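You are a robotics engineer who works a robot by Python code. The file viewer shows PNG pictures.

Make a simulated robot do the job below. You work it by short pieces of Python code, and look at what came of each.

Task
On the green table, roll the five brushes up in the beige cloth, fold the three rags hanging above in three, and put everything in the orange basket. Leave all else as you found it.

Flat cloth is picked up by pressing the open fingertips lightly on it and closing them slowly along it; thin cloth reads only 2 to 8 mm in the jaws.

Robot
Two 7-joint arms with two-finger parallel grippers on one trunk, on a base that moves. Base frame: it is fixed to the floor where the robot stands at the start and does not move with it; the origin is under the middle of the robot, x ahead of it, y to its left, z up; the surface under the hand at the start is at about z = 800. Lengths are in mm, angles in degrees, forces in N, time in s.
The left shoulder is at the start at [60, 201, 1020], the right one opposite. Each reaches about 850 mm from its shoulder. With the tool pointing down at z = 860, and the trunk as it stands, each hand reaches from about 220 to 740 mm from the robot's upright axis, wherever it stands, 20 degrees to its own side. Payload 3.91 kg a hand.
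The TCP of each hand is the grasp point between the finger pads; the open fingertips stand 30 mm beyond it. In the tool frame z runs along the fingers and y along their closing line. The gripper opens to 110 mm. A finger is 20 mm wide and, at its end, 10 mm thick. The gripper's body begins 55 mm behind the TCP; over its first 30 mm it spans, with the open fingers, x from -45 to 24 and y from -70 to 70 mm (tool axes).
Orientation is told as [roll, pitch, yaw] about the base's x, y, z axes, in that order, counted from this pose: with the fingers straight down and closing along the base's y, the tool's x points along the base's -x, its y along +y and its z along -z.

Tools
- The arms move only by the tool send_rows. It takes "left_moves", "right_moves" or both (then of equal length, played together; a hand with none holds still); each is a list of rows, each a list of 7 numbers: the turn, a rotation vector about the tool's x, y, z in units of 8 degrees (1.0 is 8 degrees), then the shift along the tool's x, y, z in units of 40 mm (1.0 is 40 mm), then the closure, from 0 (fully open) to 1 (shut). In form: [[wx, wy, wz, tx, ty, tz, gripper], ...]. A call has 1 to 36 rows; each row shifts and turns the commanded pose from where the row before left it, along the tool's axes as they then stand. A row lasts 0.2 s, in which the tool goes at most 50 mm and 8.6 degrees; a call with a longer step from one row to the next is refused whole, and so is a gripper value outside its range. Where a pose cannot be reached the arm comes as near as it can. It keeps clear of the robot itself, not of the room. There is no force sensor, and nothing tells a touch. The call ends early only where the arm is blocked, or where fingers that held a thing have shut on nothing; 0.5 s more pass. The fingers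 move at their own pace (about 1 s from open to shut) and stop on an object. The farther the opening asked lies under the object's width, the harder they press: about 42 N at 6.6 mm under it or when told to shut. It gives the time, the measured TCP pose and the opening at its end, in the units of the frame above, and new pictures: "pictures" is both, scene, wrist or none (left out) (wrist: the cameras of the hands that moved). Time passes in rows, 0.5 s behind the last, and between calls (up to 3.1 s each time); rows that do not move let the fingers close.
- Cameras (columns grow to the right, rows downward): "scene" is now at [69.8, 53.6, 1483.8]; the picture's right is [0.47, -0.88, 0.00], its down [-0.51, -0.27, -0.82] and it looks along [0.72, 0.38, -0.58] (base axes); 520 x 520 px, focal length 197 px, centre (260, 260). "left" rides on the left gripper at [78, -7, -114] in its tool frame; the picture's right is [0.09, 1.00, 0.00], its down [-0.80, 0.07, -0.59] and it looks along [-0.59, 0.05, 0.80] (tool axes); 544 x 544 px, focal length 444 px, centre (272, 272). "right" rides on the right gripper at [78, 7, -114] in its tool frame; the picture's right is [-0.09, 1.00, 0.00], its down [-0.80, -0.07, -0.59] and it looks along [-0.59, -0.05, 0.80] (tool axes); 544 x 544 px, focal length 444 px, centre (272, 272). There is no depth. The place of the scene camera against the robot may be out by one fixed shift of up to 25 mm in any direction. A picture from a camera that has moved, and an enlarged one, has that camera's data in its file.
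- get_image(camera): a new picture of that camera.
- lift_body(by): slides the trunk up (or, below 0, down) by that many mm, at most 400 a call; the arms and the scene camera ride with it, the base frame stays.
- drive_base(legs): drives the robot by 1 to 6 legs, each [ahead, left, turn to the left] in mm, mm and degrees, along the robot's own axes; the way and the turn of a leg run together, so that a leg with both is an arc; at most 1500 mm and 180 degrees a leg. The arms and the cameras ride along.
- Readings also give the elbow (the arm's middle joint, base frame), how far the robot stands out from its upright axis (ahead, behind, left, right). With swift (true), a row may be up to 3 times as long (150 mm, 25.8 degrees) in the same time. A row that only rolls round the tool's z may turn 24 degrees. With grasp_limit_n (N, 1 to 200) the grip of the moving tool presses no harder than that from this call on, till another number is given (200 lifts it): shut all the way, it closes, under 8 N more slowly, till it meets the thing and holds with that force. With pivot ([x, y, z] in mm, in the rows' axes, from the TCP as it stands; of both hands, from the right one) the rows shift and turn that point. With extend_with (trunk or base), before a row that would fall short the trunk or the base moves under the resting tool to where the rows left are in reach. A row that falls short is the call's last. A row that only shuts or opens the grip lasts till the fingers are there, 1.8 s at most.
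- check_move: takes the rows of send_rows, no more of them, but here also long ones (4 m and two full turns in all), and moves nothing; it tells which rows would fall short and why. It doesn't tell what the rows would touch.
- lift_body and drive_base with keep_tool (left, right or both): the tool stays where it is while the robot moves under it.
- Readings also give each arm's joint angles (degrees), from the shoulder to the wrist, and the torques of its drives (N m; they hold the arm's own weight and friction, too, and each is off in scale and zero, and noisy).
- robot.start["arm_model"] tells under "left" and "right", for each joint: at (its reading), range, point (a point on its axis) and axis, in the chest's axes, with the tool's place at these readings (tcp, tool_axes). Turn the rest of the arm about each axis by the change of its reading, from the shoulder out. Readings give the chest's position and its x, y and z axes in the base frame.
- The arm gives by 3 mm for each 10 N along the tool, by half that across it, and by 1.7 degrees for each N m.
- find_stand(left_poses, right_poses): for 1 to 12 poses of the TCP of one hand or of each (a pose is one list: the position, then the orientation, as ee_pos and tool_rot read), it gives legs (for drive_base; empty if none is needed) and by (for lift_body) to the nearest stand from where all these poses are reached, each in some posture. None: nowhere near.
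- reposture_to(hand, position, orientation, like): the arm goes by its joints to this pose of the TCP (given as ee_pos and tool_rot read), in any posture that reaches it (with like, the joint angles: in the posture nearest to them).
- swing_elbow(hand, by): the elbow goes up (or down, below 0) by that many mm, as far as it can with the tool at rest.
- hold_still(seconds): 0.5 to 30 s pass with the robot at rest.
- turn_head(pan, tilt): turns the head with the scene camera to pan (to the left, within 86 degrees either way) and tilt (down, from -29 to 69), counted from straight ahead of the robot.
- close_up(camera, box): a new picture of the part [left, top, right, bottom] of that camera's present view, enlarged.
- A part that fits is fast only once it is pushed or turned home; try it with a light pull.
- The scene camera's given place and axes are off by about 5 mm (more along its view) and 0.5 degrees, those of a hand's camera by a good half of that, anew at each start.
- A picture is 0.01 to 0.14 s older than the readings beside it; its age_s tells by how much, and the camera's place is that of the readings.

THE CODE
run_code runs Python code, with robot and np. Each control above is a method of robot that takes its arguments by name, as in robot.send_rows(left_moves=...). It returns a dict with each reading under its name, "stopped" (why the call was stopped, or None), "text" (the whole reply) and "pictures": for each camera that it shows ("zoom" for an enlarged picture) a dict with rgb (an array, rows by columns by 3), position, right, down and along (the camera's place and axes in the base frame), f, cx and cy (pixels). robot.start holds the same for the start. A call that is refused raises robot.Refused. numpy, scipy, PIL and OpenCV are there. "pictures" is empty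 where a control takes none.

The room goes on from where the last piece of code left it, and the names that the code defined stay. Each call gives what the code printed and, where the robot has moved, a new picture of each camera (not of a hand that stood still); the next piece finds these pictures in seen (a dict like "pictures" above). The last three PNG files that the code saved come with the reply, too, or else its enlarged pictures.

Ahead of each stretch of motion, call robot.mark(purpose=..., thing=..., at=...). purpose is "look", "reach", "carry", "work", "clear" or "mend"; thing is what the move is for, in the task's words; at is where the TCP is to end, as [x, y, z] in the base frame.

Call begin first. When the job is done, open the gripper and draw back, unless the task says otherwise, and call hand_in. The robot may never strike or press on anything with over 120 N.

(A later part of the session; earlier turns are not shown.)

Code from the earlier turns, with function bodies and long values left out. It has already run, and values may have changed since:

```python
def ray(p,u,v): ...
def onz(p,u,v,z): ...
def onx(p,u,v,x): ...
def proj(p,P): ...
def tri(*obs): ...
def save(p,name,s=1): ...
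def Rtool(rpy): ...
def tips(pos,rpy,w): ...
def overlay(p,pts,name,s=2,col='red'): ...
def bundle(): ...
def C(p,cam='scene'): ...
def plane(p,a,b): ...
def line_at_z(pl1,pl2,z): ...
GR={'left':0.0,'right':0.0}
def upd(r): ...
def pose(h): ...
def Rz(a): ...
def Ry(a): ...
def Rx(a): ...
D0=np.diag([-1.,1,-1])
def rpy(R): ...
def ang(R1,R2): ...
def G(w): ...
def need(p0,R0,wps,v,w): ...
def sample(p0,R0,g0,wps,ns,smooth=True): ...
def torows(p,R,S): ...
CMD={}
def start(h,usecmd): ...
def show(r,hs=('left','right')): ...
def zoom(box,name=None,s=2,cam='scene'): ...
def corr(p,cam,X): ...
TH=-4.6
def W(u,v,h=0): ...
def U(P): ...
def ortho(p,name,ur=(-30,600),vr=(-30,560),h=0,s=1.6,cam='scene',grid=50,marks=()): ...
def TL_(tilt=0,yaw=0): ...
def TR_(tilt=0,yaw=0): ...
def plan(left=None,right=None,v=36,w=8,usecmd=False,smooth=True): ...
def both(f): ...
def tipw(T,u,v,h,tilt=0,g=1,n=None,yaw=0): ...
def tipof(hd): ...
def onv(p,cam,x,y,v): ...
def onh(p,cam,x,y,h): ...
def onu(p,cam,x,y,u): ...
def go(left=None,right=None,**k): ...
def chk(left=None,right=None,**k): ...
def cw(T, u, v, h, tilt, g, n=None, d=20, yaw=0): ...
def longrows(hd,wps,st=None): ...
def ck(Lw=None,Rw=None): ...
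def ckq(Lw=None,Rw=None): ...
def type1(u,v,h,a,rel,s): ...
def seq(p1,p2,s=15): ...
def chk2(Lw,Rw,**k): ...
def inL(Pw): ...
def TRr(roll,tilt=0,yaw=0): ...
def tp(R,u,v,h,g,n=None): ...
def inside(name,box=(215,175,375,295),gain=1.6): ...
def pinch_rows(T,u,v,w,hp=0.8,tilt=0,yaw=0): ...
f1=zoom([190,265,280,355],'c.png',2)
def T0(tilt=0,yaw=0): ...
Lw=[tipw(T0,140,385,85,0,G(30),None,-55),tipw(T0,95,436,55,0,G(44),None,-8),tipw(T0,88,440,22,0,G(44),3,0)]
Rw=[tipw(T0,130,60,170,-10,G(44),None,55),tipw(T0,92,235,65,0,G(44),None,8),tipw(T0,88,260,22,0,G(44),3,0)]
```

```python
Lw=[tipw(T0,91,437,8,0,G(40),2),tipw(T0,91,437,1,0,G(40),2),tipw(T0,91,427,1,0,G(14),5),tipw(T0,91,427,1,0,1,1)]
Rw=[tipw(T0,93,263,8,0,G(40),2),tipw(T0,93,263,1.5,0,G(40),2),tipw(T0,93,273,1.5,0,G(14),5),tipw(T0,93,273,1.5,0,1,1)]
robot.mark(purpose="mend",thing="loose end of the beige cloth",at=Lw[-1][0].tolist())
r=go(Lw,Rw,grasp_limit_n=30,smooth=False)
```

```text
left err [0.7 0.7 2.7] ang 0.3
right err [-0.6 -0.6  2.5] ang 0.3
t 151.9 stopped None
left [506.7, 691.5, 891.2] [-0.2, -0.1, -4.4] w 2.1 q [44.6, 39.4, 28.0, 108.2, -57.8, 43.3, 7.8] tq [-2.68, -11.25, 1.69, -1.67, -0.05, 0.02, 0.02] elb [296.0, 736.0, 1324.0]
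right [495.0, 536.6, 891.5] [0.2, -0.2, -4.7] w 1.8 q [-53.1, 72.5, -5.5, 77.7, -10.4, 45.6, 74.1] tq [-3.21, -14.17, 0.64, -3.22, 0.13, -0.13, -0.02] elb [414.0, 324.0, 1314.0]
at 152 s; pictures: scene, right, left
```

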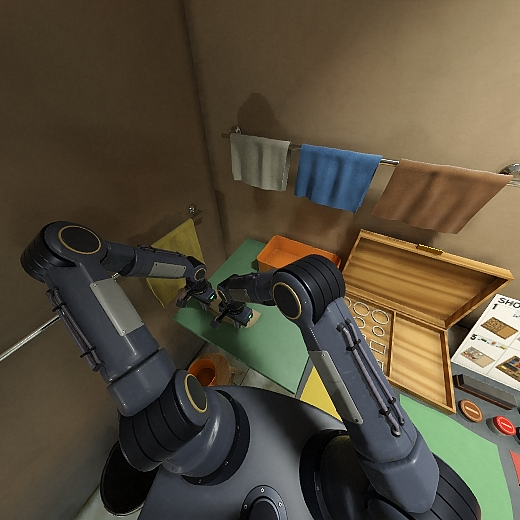

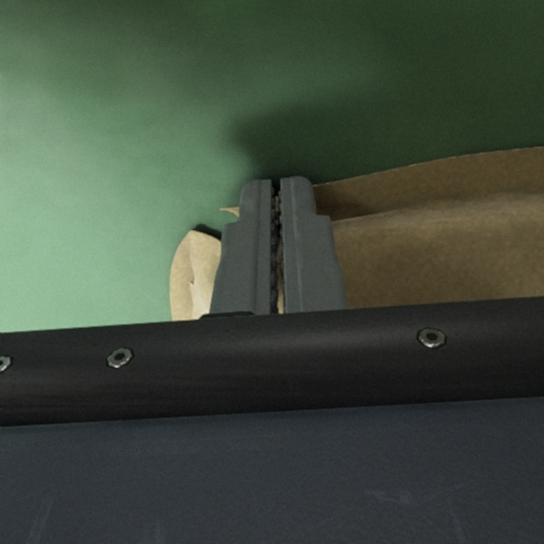

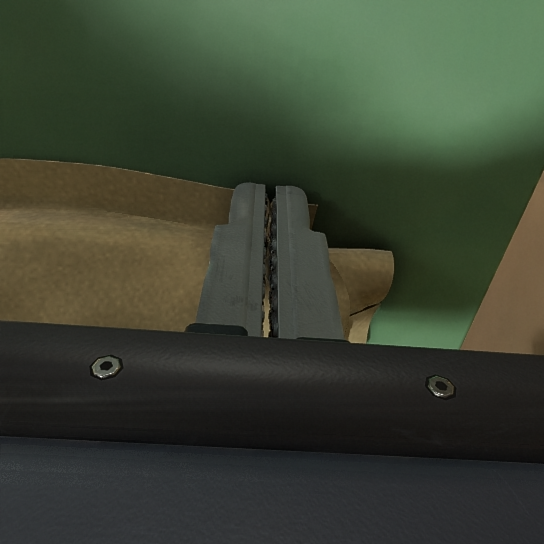

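```python
vs=(427,273)
path=[(96,25,0,2),(125,80,0,2),(190,115,-5,2),(260,125,-12,3),(305,150,-20,3),(315,200,-25,4)]
Lw=[tipw(T0,u,vs[0],h,t,1,n) for u,h,t,n in path];Rw=[tipw(T0,u,vs[1],h,t,1,n) for u,h,t,n in path]
if chk2(Lw,Rw):
    robot.mark(purpose="mend",thing="beige cloth, unrolled to roll it anew",at=Lw[-1][0].tolist())
    r=go(Lw,Rw)
    f1=zoom([190,240,300,350],'c.png',2)
```

```text
16 every row is in reach
left err [-0.2  0.1 -0.6] ang 0.1
right err [-1.6 -1.9 -0.8] ang 0.2
t 155.9 stopped None
left [716.4, 674.0, 1084.1] [0.1, -24.9, -4.6] w 2.1 q [33.1, 38.5, 42.6, 78.9, -47.2, 52.5, 1.5] tq [-4.78, -16.0, 4.62, -4.72, -0.03, -0.57, 0.03] elb [325.0, 709.0, 1340.0]
right [702.6, 518.5, 1083.9] [0.2, -25.0, -4.6] w 1.8 q [-50.0, 64.4, -17.1, 54.2, -22.7, 62.7, 63.9] tq [-5.37, -19.07, -0.75, -7.34, -0.44, -0.29, 0.01] elb [423.0, 287.0, 1348.0]
at 156 s; pictures: scene, right, left, c.png
```

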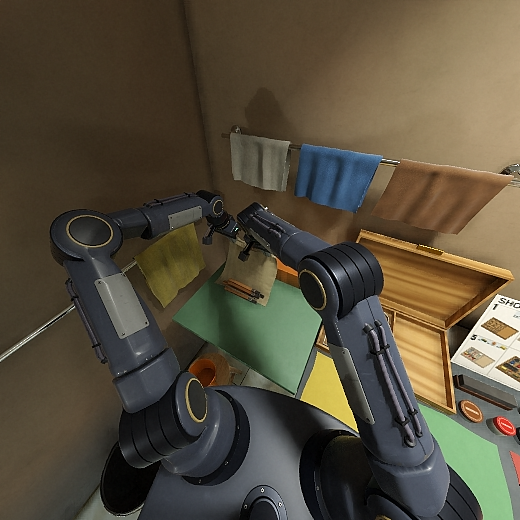

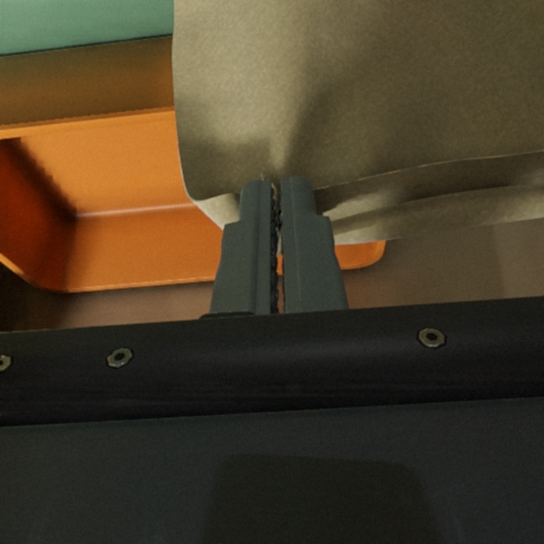

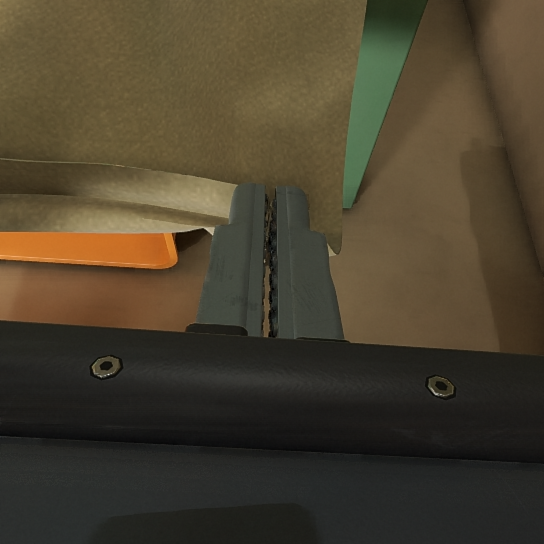

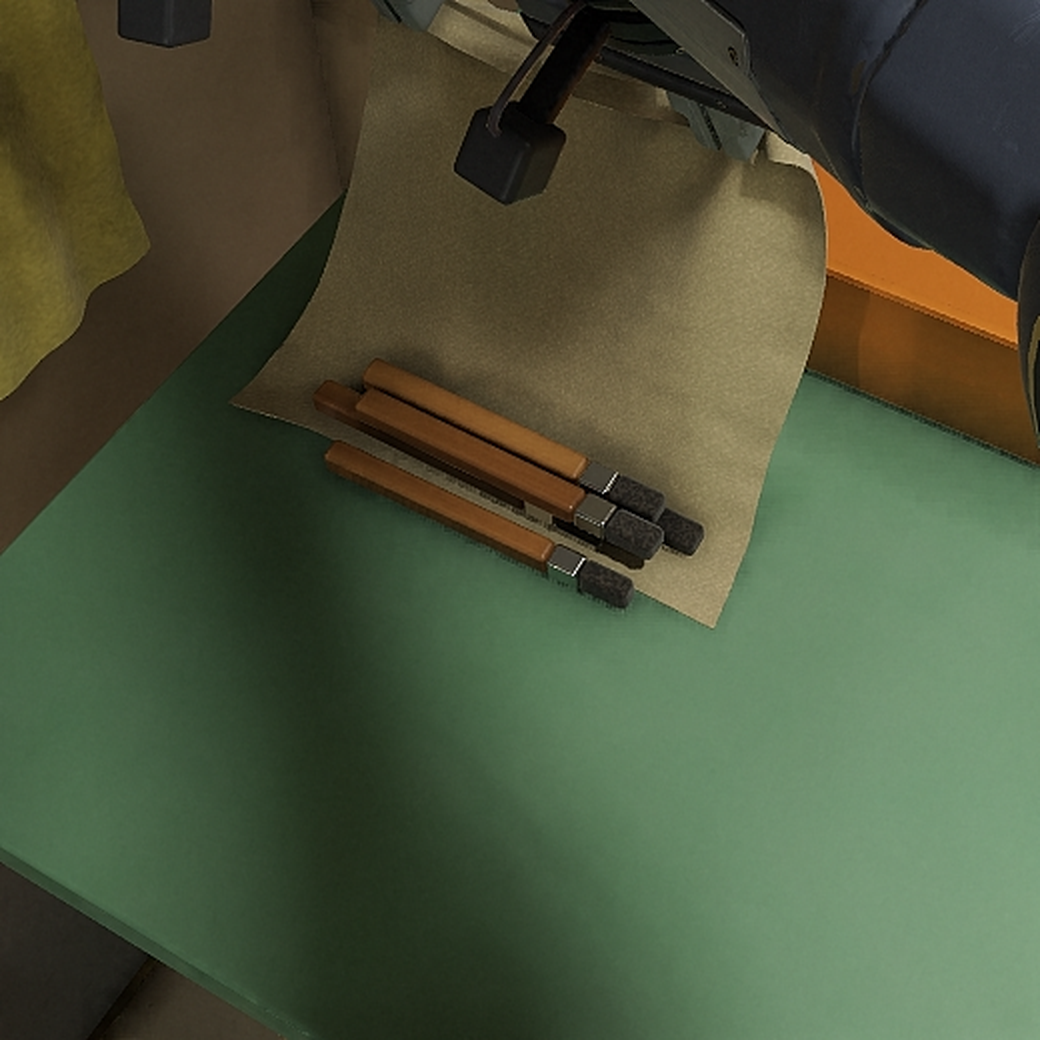

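```python
print([onh(f1,'scene',x/2,y/2,h) for x,y,h in ((228,403,2),(715,628,2),(333,447,12),(630,582,12),(700,530,14),(322,387,14))])
path=[(315,12,225,-27,3),(312,22,255,-29,3),(318,22,292,-30,3),(325,-60,305,-30,3),(325,-212,305,-30,6)]
Lw=[tipw(T0,u,vs[0]+dv,h,t,1,n) for u,dv,h,t,n in path];Rw=[tipw(T0,u,vs[1]+dv,h,t,1,n) for u,dv,h,t,n in path]
if chk2(Lw,Rw):
    robot.mark(purpose="mend",thing="beige cloth, to be laid flat again",at=Lw[-1][0].tolist())
    r=go(Lw,Rw)
    f1=zoom([200,220,350,370],'c.png',2)
```

```text
[array([211.6, 482.7,   2. ]), array([220.3, 221.4,   2. ]), array([210.2, 417.8,  12. ]), array([216.3, 261.7,  12. ]), array([254.1, 247.8,  14. ]), array([235. , 442.6,  14. ])]
18 every row is in reach
left err [-0.5  0.3 -0.1] ang 0.3
right err [-2.3 -2.2 -1.1] ang 0.4
t 160.2 stopped None
left [706.7, 462.2, 1188.4] [-0.1, -30.1, -4.3] w 2.1 q [7.1, 31.1, 42.9, 85.8, -52.8, 58.2, 32.0] tq [-4.13, -13.05, 4.32, -6.15, -0.22, -0.59, -0.07] elb [336.0, 631.0, 1396.0]
right [692.6, 306.2, 1187.4] [0.2, -30.1, -5.0] w 1.8 q [-50.9, 28.5, -25.2, 89.6, -32.1, 54.1, 56.8] tq [-3.84, -9.42, 0.24, -7.71, -0.38, -0.17, 0.01] elb [359.0, 119.0, 1453.0]
at 160 s; pictures: scene, right, left, c.png
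```

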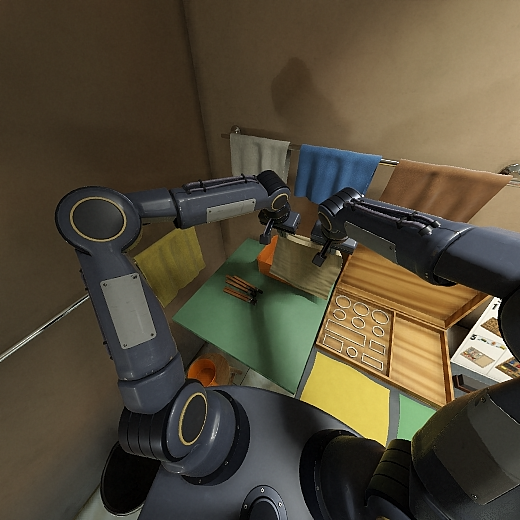

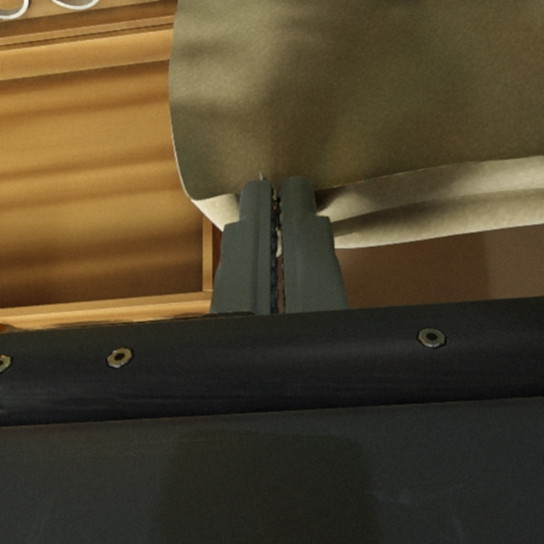

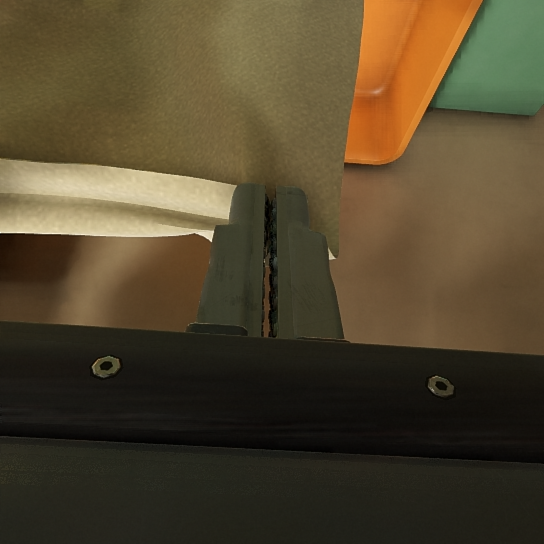

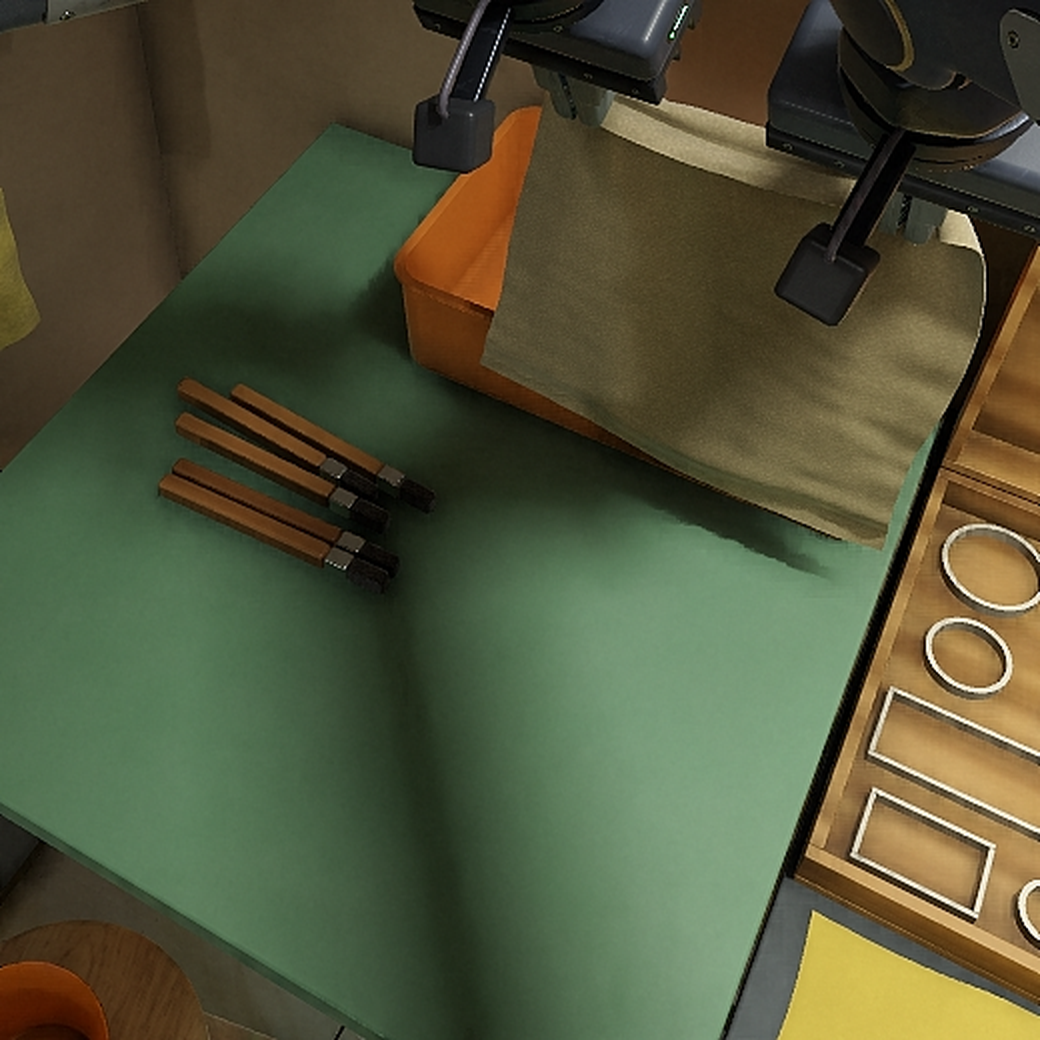

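```python
for uu in (330,345,360): print(uu,onu(f1,'scene',482/2,362/2,uu),onu(f1,'scene',885/2,549/2,uu))
f2=zoom([212,265,299,315],'c.png',2); ortho(f2,'a.png',ur=(180,330),vr=(230,460),h=13,s=4.5,grid=10)
```

```text
330 [330.  264.2  81.6] [330.   11.8  69.3]
345 [345.  271.4  62.9] [345.   11.4  50.2]
360 [360.  278.5  44.1] [360.   11.   31.1]
at 161 s; pictures: c.png, a.png
```

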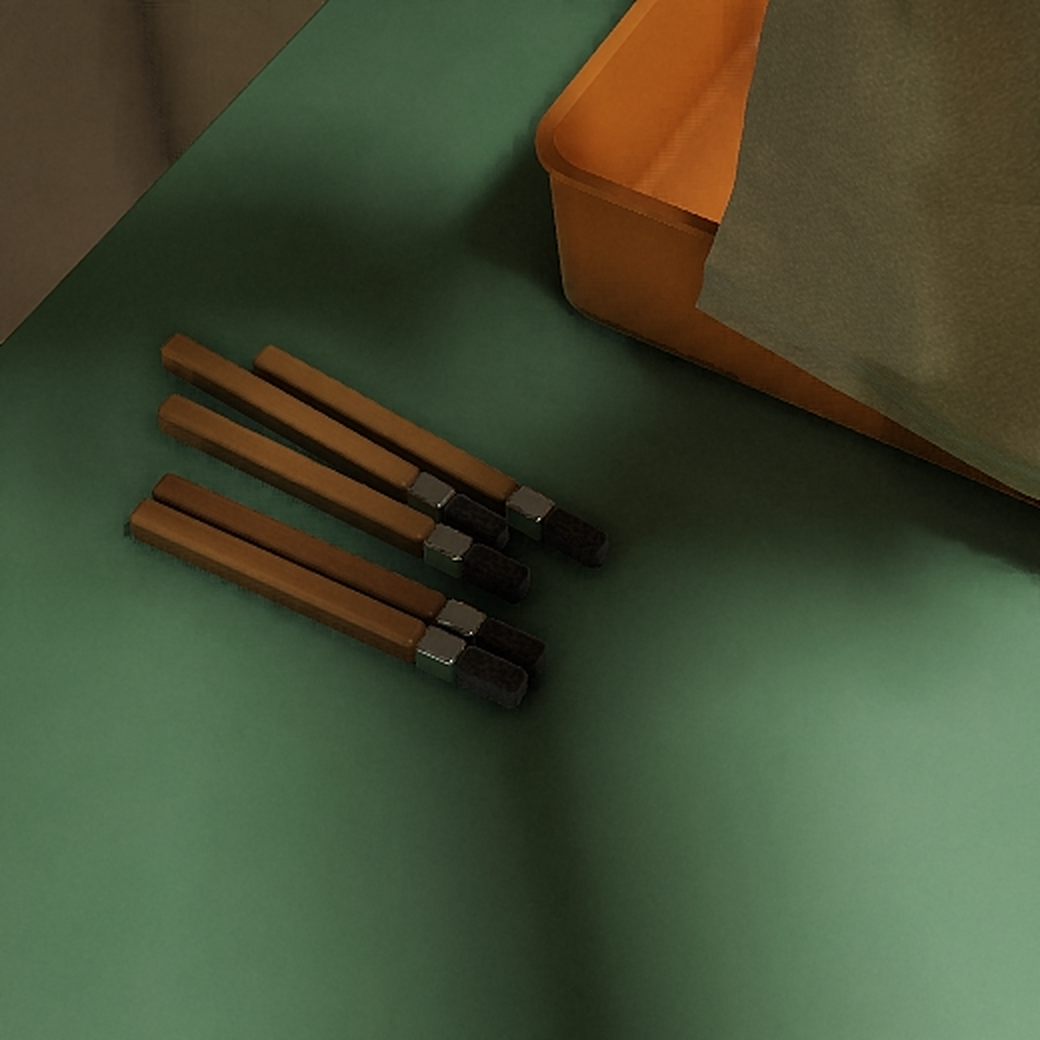

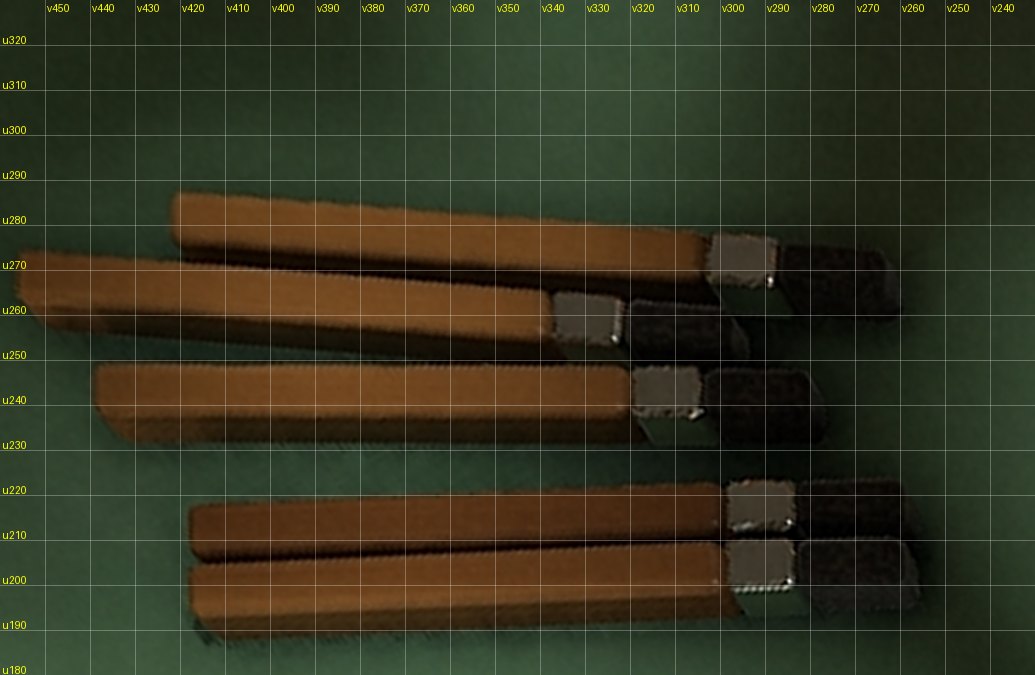

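```python
path=[(322,-226,275,-28,2),(302,-226,240,-25,2),(245,-226,180,-18,3),(175,-226,112,-10,3),(110,-226,55,-2,3),(72,-226,22,4,2),(56,-226,8,6,2)]
Lw=[tipw(T0,u,vs[0]+dv,h,t,1,n) for u,dv,h,t,n in path];Rw=[tipw(T0,u,vs[1]+dv,h,t,1,n) for u,dv,h,t,n in path]
if chk2(Lw,Rw):
    robot.mark(purpose="mend",thing="beige cloth, laid flat again",at=Lw[-1][0].tolist())
    r=go(Lw,Rw)
    f1=zoom([200,260,350,410],'c.png',2)
```

```text
17 every row is in reach
left err [-0.1  0.2 -0.2] ang 0.2
right err [-1.1 -1.7 -1.3] ang 0.3
t 165.8 stopped None
left [456.0, 468.3, 895.1] [0.1, 5.8, -4.6] w 2.1 q [11.7, 45.0, 26.1, 127.4, -65.7, 43.1, 56.5] tq [-3.51, -10.71, 2.56, -1.67, 0.04, 0.04, -0.09] elb [395.0, 650.0, 1339.0]
right [442.6, 312.9, 894.0] [0.3, 6.0, -4.7] w 1.8 q [-41.6, 50.4, -8.5, 124.8, -13.6, 20.9, 64.9] tq [-3.48, -11.82, 0.78, -2.19, 0.03, 0.05, -0.03] elb [437.0, 208.0, 1393.0]
at 166 s; pictures: scene, right, left, c.png
```

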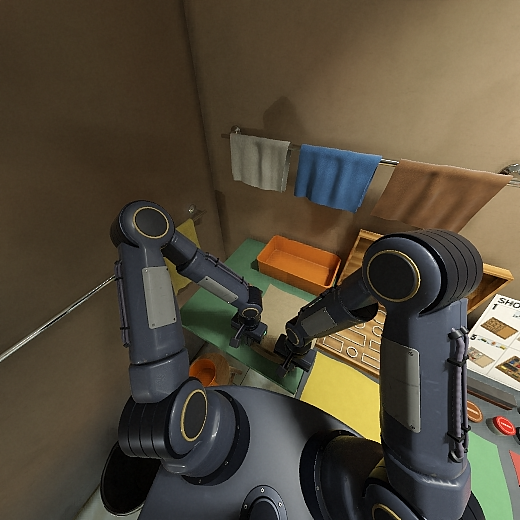

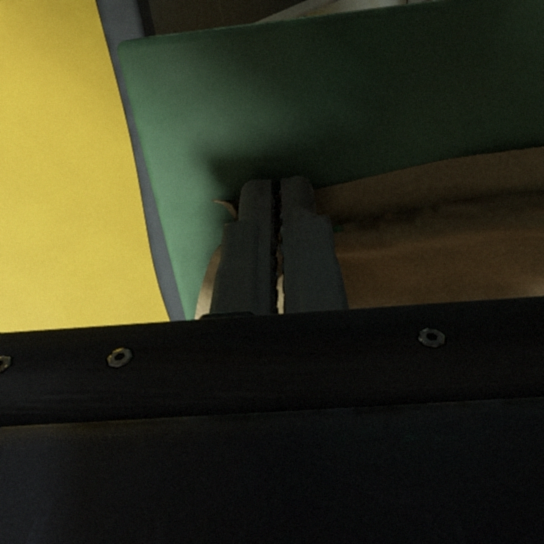

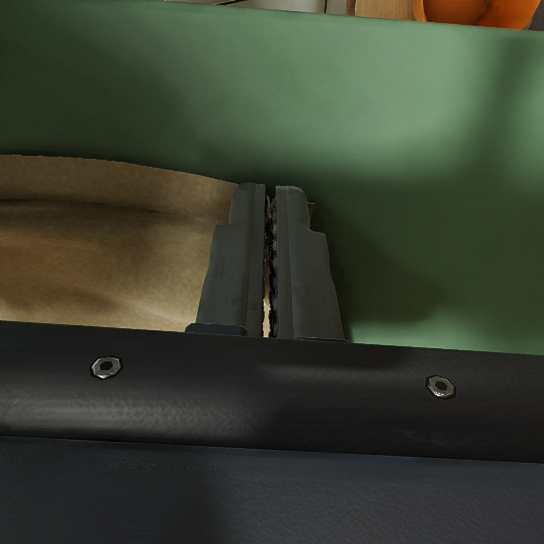

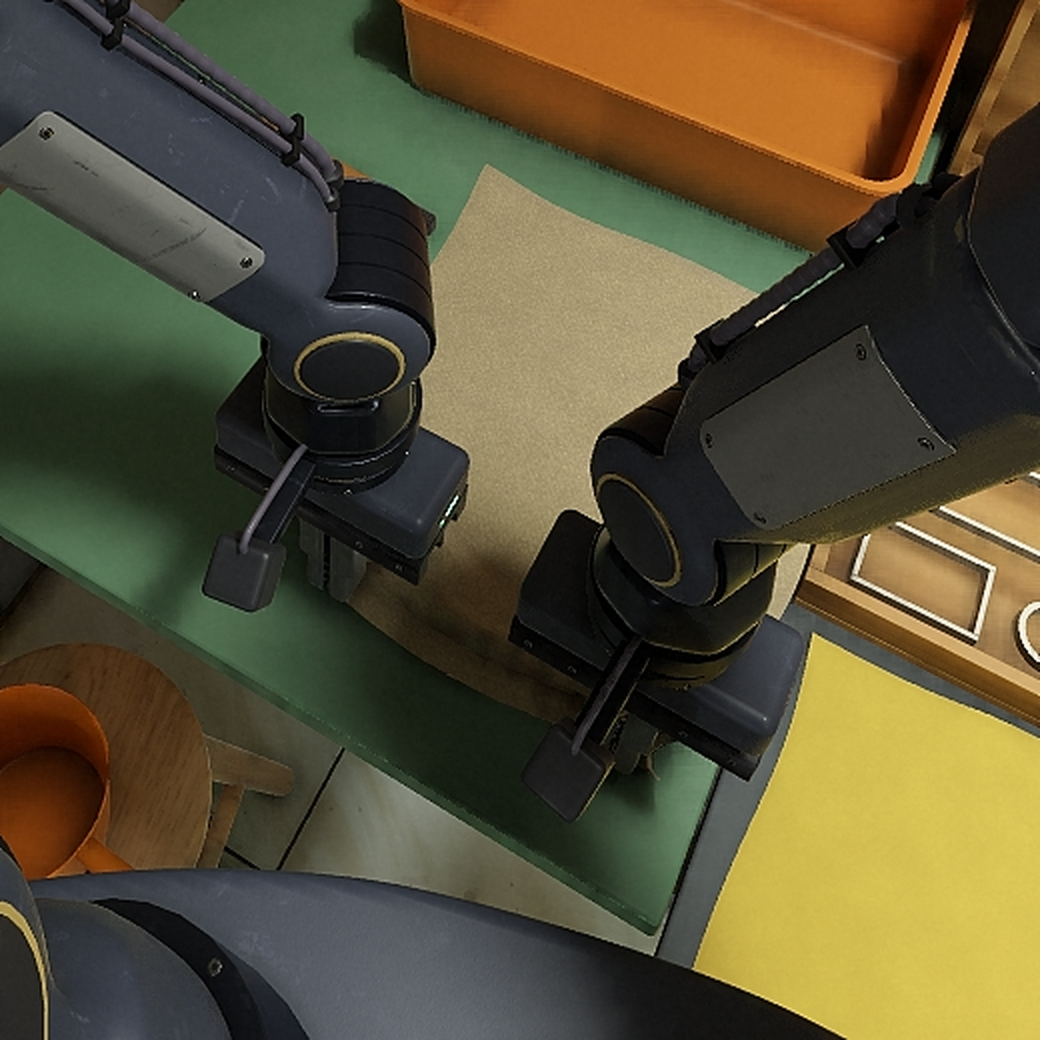

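```python
Lw=[tipw(T0,56,201,4,6,1,1),tipw(T0,56,216,4,6,G(40),4),tipw(T0,64,222,45,4,G(48),2),tipw(T0,170,300,75,0,G(56),5,-48),tipw(T0,262,359,40,0,G(56),6,-90)]
Rw=[tipw(T0,56,47,4,6,1,1),tipw(T0,56,32,4,6,G(40),4),tipw(T0,64,26,45,4,G(44),2),tipw(T0,105,-40,110,0,G(36),5,42),tipw(T0,110,-100,160,0,G(30),6,88)]
if chk2(Lw,Rw):
    robot.mark(purpose="reach",thing="brushes",at=W(262,359,35).tolist())
    r=go(Lw,Rw,pictures='wrist')
    ortho(r['pictures']['left'],'a.png',ur=(190,320),vr=(260,420),h=14,s=5,cam='left',grid=10)
    f1=zoom([215,270,335,400],'c.png',1.6); ortho(f1,'b.png',ur=(0,380),vr=(-30,300),h=2,s=2.5,grid=20)
```

```text
19 every row is in reach
left err [ 0.1  0.4 -0.7] ang 0.3
right err [-1.4 -1.2 -2.4] ang 0.3
t 170.9 stopped None
left [671.0, 609.7, 926.8] [-0.1, -0.1, -94.3] w 56.1 q [29.4, 58.8, 44.1, 80.0, -63.6, 68.5, -72.5] tq [-5.8, -16.49, 5.02, -2.84, 0.04, -0.01, 0.01] elb [400.0, 718.0, 1247.0]
right [481.2, 162.8, 1045.1] [0.0, -0.3, 83.4] w 30.1 q [-14.2, 5.9, 3.9, 133.2, -25.4, 50.0, -36.8] tq [-2.32, -4.6, 1.69, -5.05, -0.05, -0.06, 0.01] elb [314.0, -14.0, 1450.0]
at 171 s; pictures: scene, right, left, a.png, c.png, b.png
```

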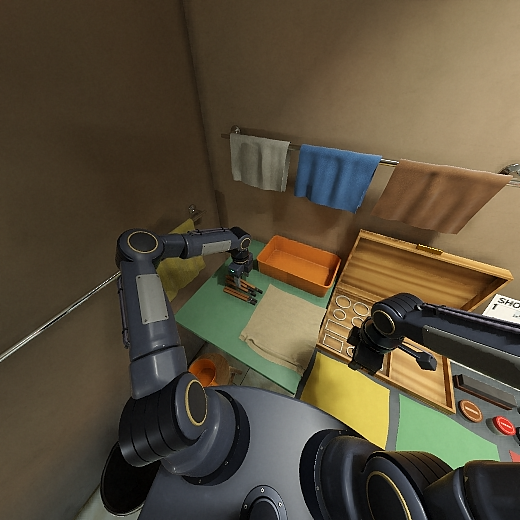

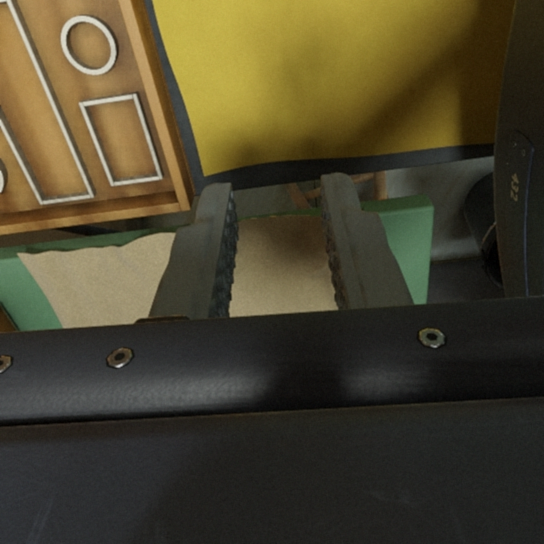

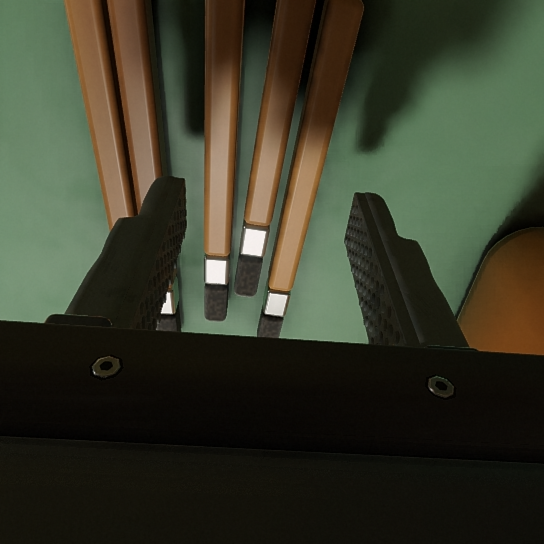

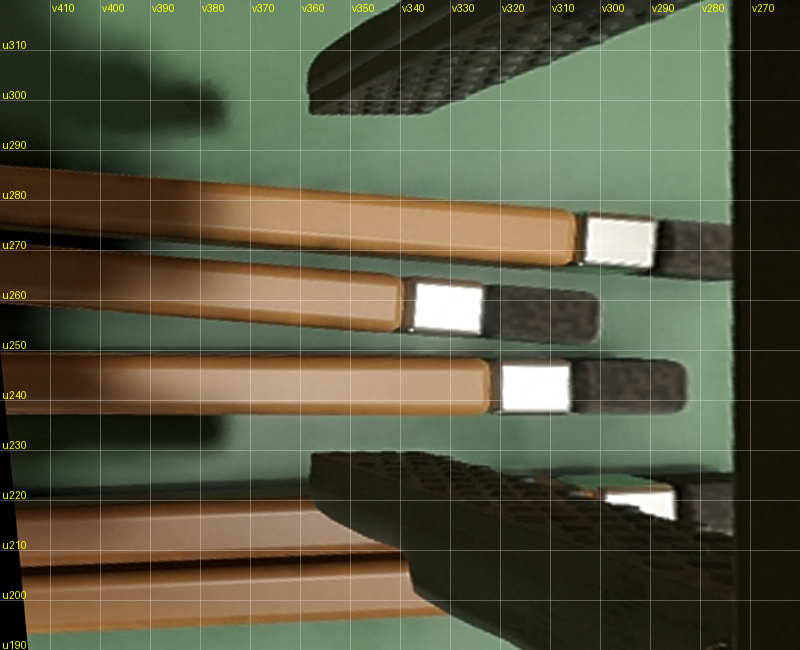

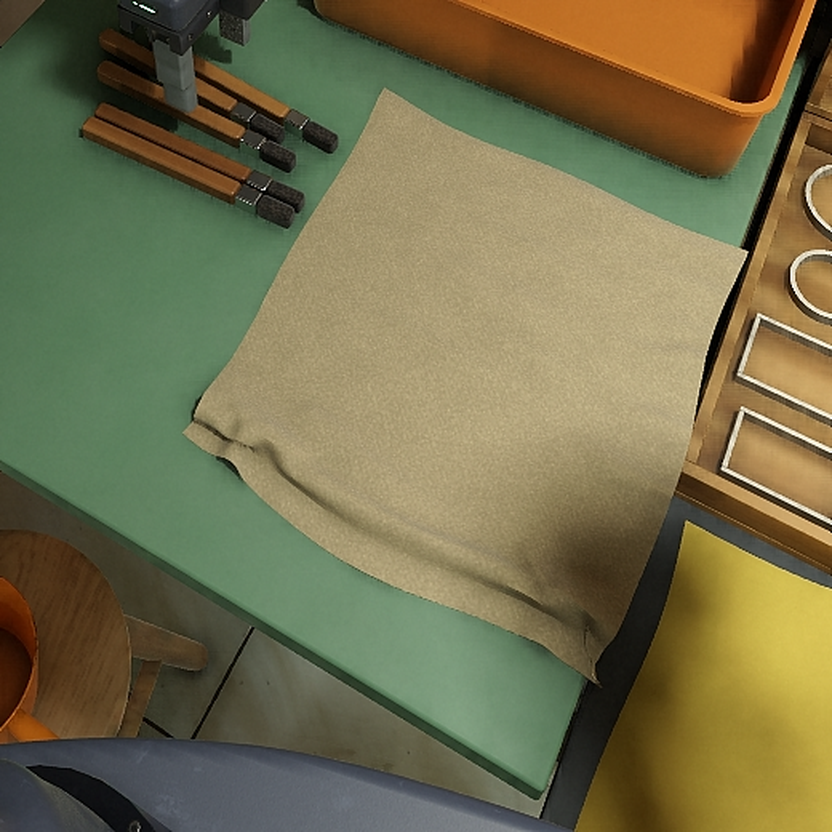

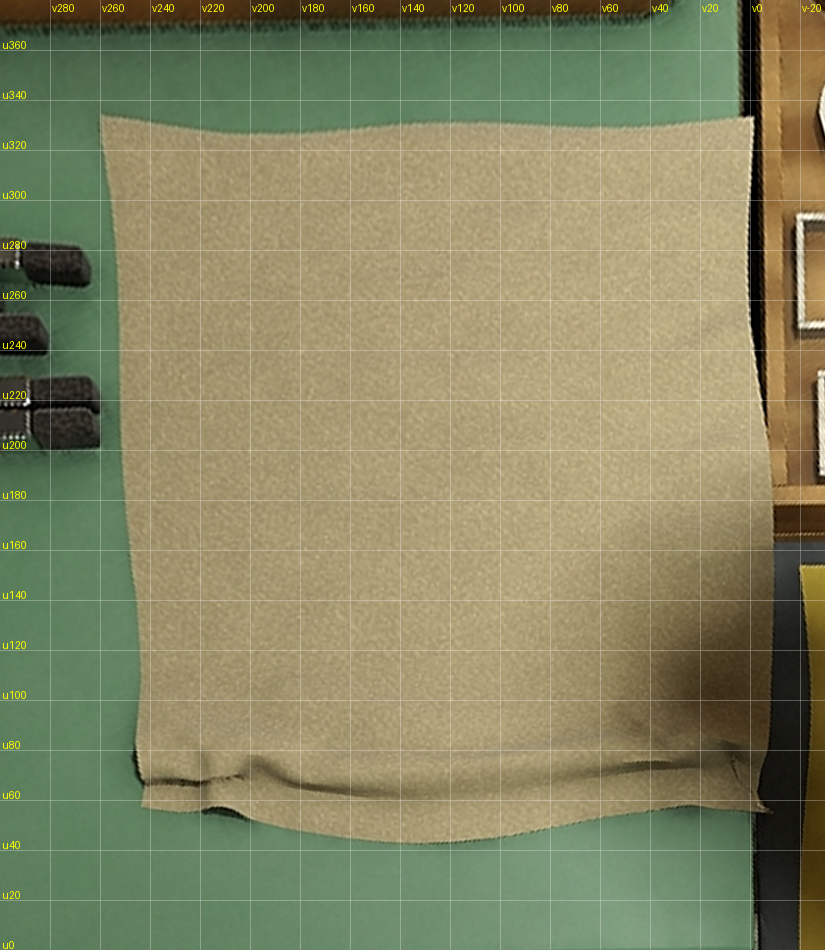

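```python
robot.mark(purpose="reach",thing="brushes",at=W(262,360,34).tolist())
r=go([tipw(TL_,262,360,14,0,G(56),2),tipw(TL_,262,360,3.8,0,G(56),2),tipw(TL_,262,360,3.8,0,1,1)],grasp_limit_n=18)
if 33<r['left_width']<46:
    robot.mark(purpose="carry",thing="brushes",at=W(226,126,37).tolist())
    r=go([tipw(TL_,261,350,35,0,1,2),tipw(TL_,245,240,55,0,1,4),tipw(TL_,227,133,34,0,1,4),tipw(TL_,226,126,6.5,0,1,3)])
    f1=zoom([205,265,325,385],'c.png',1.6)
```

```text
left err [0.2 0.4 0. ] ang 0.1
t 177.2 stopped None
left [671.2, 610.7, 891.3] [0.0, -0.1, -94.5] w 36.1 q [29.5, 62.1, 41.5, 79.6, -65.6, 64.9, -72.1] tq [-5.17, -15.57, 4.47, -2.2, -0.04, -0.16, 0.01] elb [408.0, 718.0, 1229.0]
left err [-0.1  0.4 -0.2] ang 0.1
t 180.9 stopped None
left [616.3, 380.4, 893.8] [0.0, -0.1, -94.5] w 36.1 q [6.4, 65.8, 39.9, 95.0, -69.4, 61.2, -35.2] tq [-5.08, -15.45, 5.22, -1.85, 0.03, -0.06, 0.0] elb [475.0, 616.0, 1250.0]
at 181 s; pictures: scene, left, c.png
```

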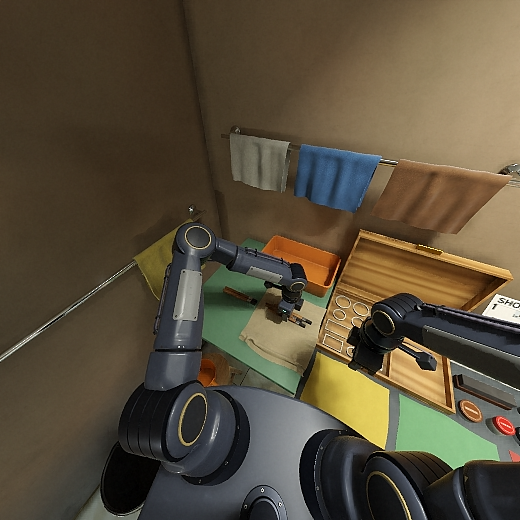

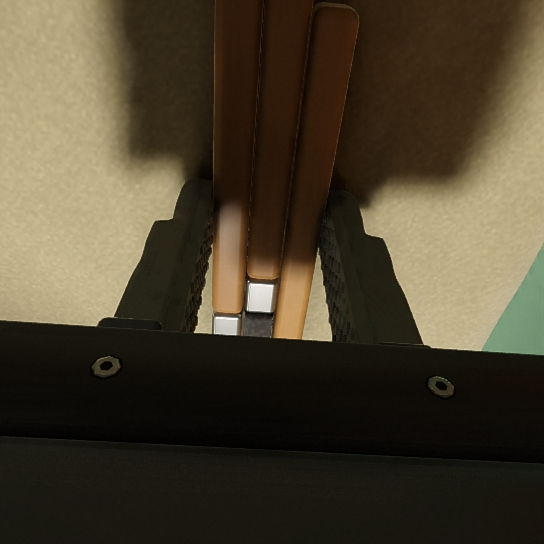

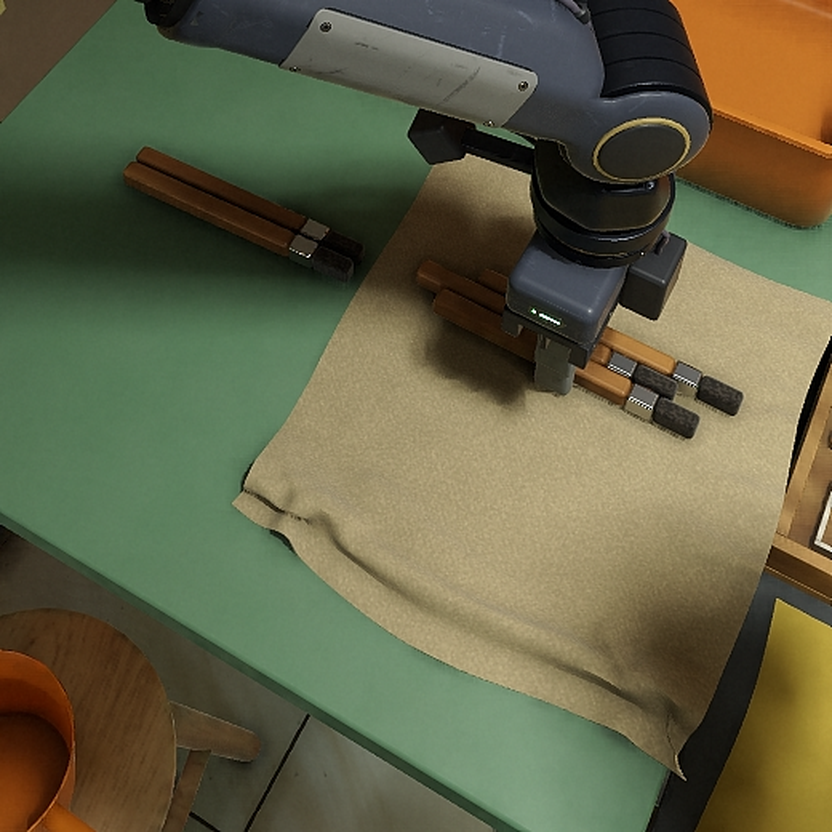

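```python
robot.mark(purpose="reach",thing="brushes",at=W(208.5,340,34).tolist())
r=go([tipw(TL_,226,126,6.5,0,G(48),1),tipw(TL_,225,132,38,0,G(48),2),tipw(TL_,216,240,55,0,G(48),3),tipw(TL_,209,334,34,0,G(48),4),tipw(TL_,208.5,340,3.8,0,G(48),3),tipw(TL_,208.5,340,3.8,0,1,1)],grasp_limit_n=18)
if 21<r['left_width']<31:
    robot.mark(purpose="carry",thing="brushes",at=W(221,126,51).tolist())
    r=go([tipw(TL_,209,332,38,0,1,2),tipw(TL_,214,235,62,0,1,3),tipw(TL_,221,132,44,0,1,4),tipw(TL_,221,126,26,0,1,3)],pictures='wrist')
    ortho(r['pictures']['left'],'a.png',ur=(190,260),vr=(60,200),h=17,s=6,cam='left',grid=10)
    f1=zoom([225,275,315,365],'c.png',1.6)
```

```text
left err [-0.6  1.   0.4] ang 0.2
t 189.5 stopped None
left [615.5, 595.7, 891.7] [0.0, -0.2, -94.5] w 23.7 q [33.5, 56.4, 41.5, 94.3, -67.8, 59.8, -64.5] tq [-5.21, -15.34, 5.09, -2.47, 0.05, -0.04, 0.0] elb [380.0, 731.0, 1254.0]
left err [ 0.2  0.2 -0.4] ang 0.1
t 192.5 stopped None
left [611.6, 380.6, 913.1] [-0.1, 0.0, -94.5] w 23.7 q [6.6, 63.4, 41.6, 96.3, -67.8, 62.9, -35.3] tq [-5.46, -15.14, 5.23, -2.45, 0.05, -0.01, 0.0] elb [468.0, 619.0, 1261.0]
at 193 s; pictures: scene, left, a.png, c.png
```

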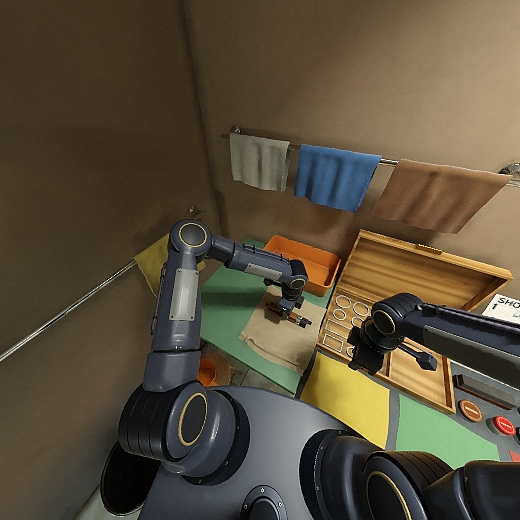

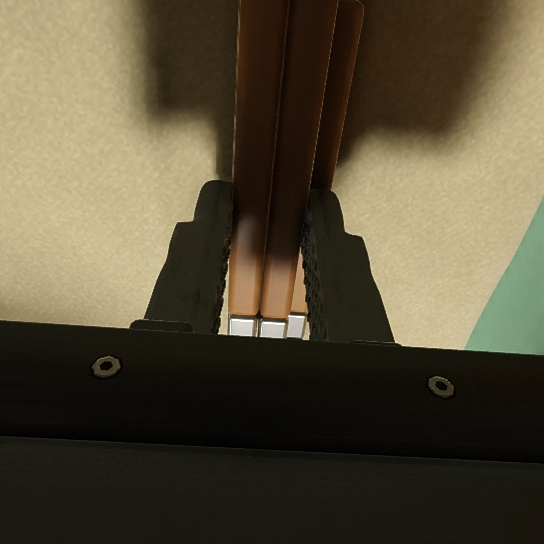

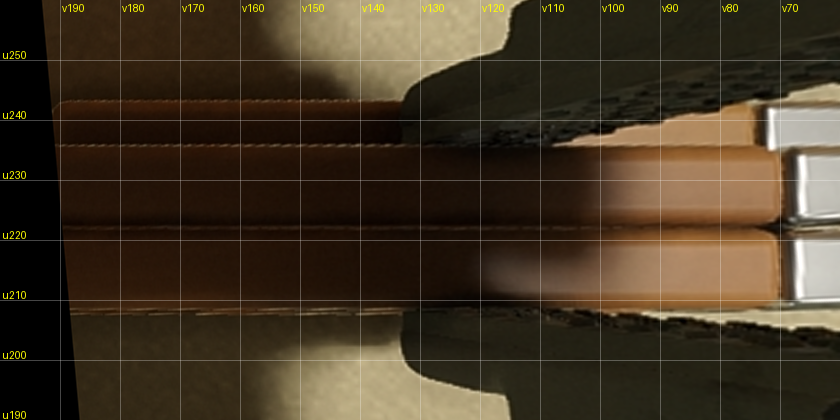

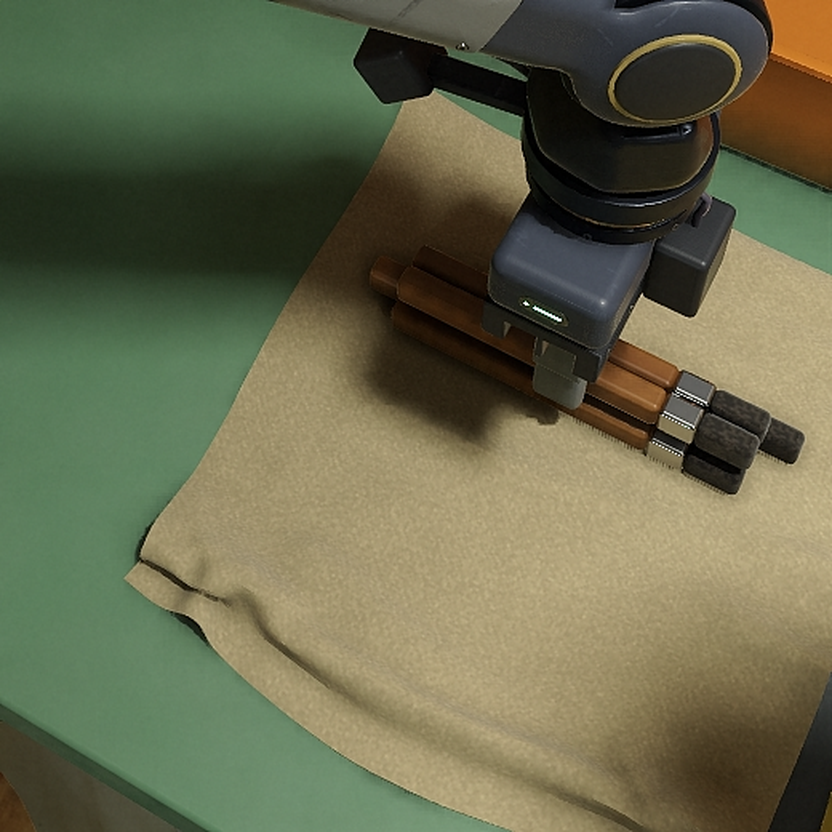

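```python
robot.mark(purpose="carry",thing="brushes",at=W(221,126,50).tolist())
r=go([tipw(TL_,220.7,126,20.3,0,1,2),tipw(TL_,220.7,126,20.3,0,G(34),1)],quiet=True)
Lw=[tipw(TL_,221,128,52,0,G(34),2),tipw(TL_,270,195,58,0,G(30),4),tipw(TL_,310,226,18,0,G(27),5)]
Rw=[tipw(TR_,135,-85,140,0,G(30),2),tipw(TR_,240,-10,85,0,G(28),4),tipw(TR_,312,34,18,0,G(27),5)]
if chk2(Lw,Rw):
    robot.mark(purpose="reach",thing="beige cloth, far edge",at=W(310,226,32).tolist())
    r=go(Lw,Rw,pictures='wrist')
    ortho(r['pictures']['left'],'b.png',ur=(200,350),vr=(160,280),h=3,s=5,cam='left',grid=10)
    ortho(r['pictures']['right'],'a.png',ur=(200,350),vr=(-20,100),h=3,s=5,cam='right',grid=10)
    f1=zoom([225,275,315,365],'c.png',1.6)
```

```text
11 every row is in reach
left err [-0.4  0.8 -0.3] ang 0.2
right err [-0.7 -1.1 -1.6] ang 0.5
t 196.8 stopped None
left [707.7, 473.7, 905.2] [-0.2, -0.1, -94.6] w 26.9 q [12.9, 68.5, 42.0, 74.4, -65.7, 69.1, -58.7] tq [-6.44, -17.13, 5.2, -2.43, -0.03, -0.05, 0.02] elb [469.0, 644.0, 1223.0]
right [694.0, 280.3, 903.9] [0.1, -0.4, 85.2] w 27.1 q [-10.7, 55.7, 1.9, 87.1, -29.9, 45.4, -40.2] tq [-5.73, -16.9, 2.16, -4.29, -0.03, -0.11, 0.0] elb [534.0, 119.0, 1328.0]
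at 197 s; pictures: scene, right, left, b.png, a.png, c.png
```

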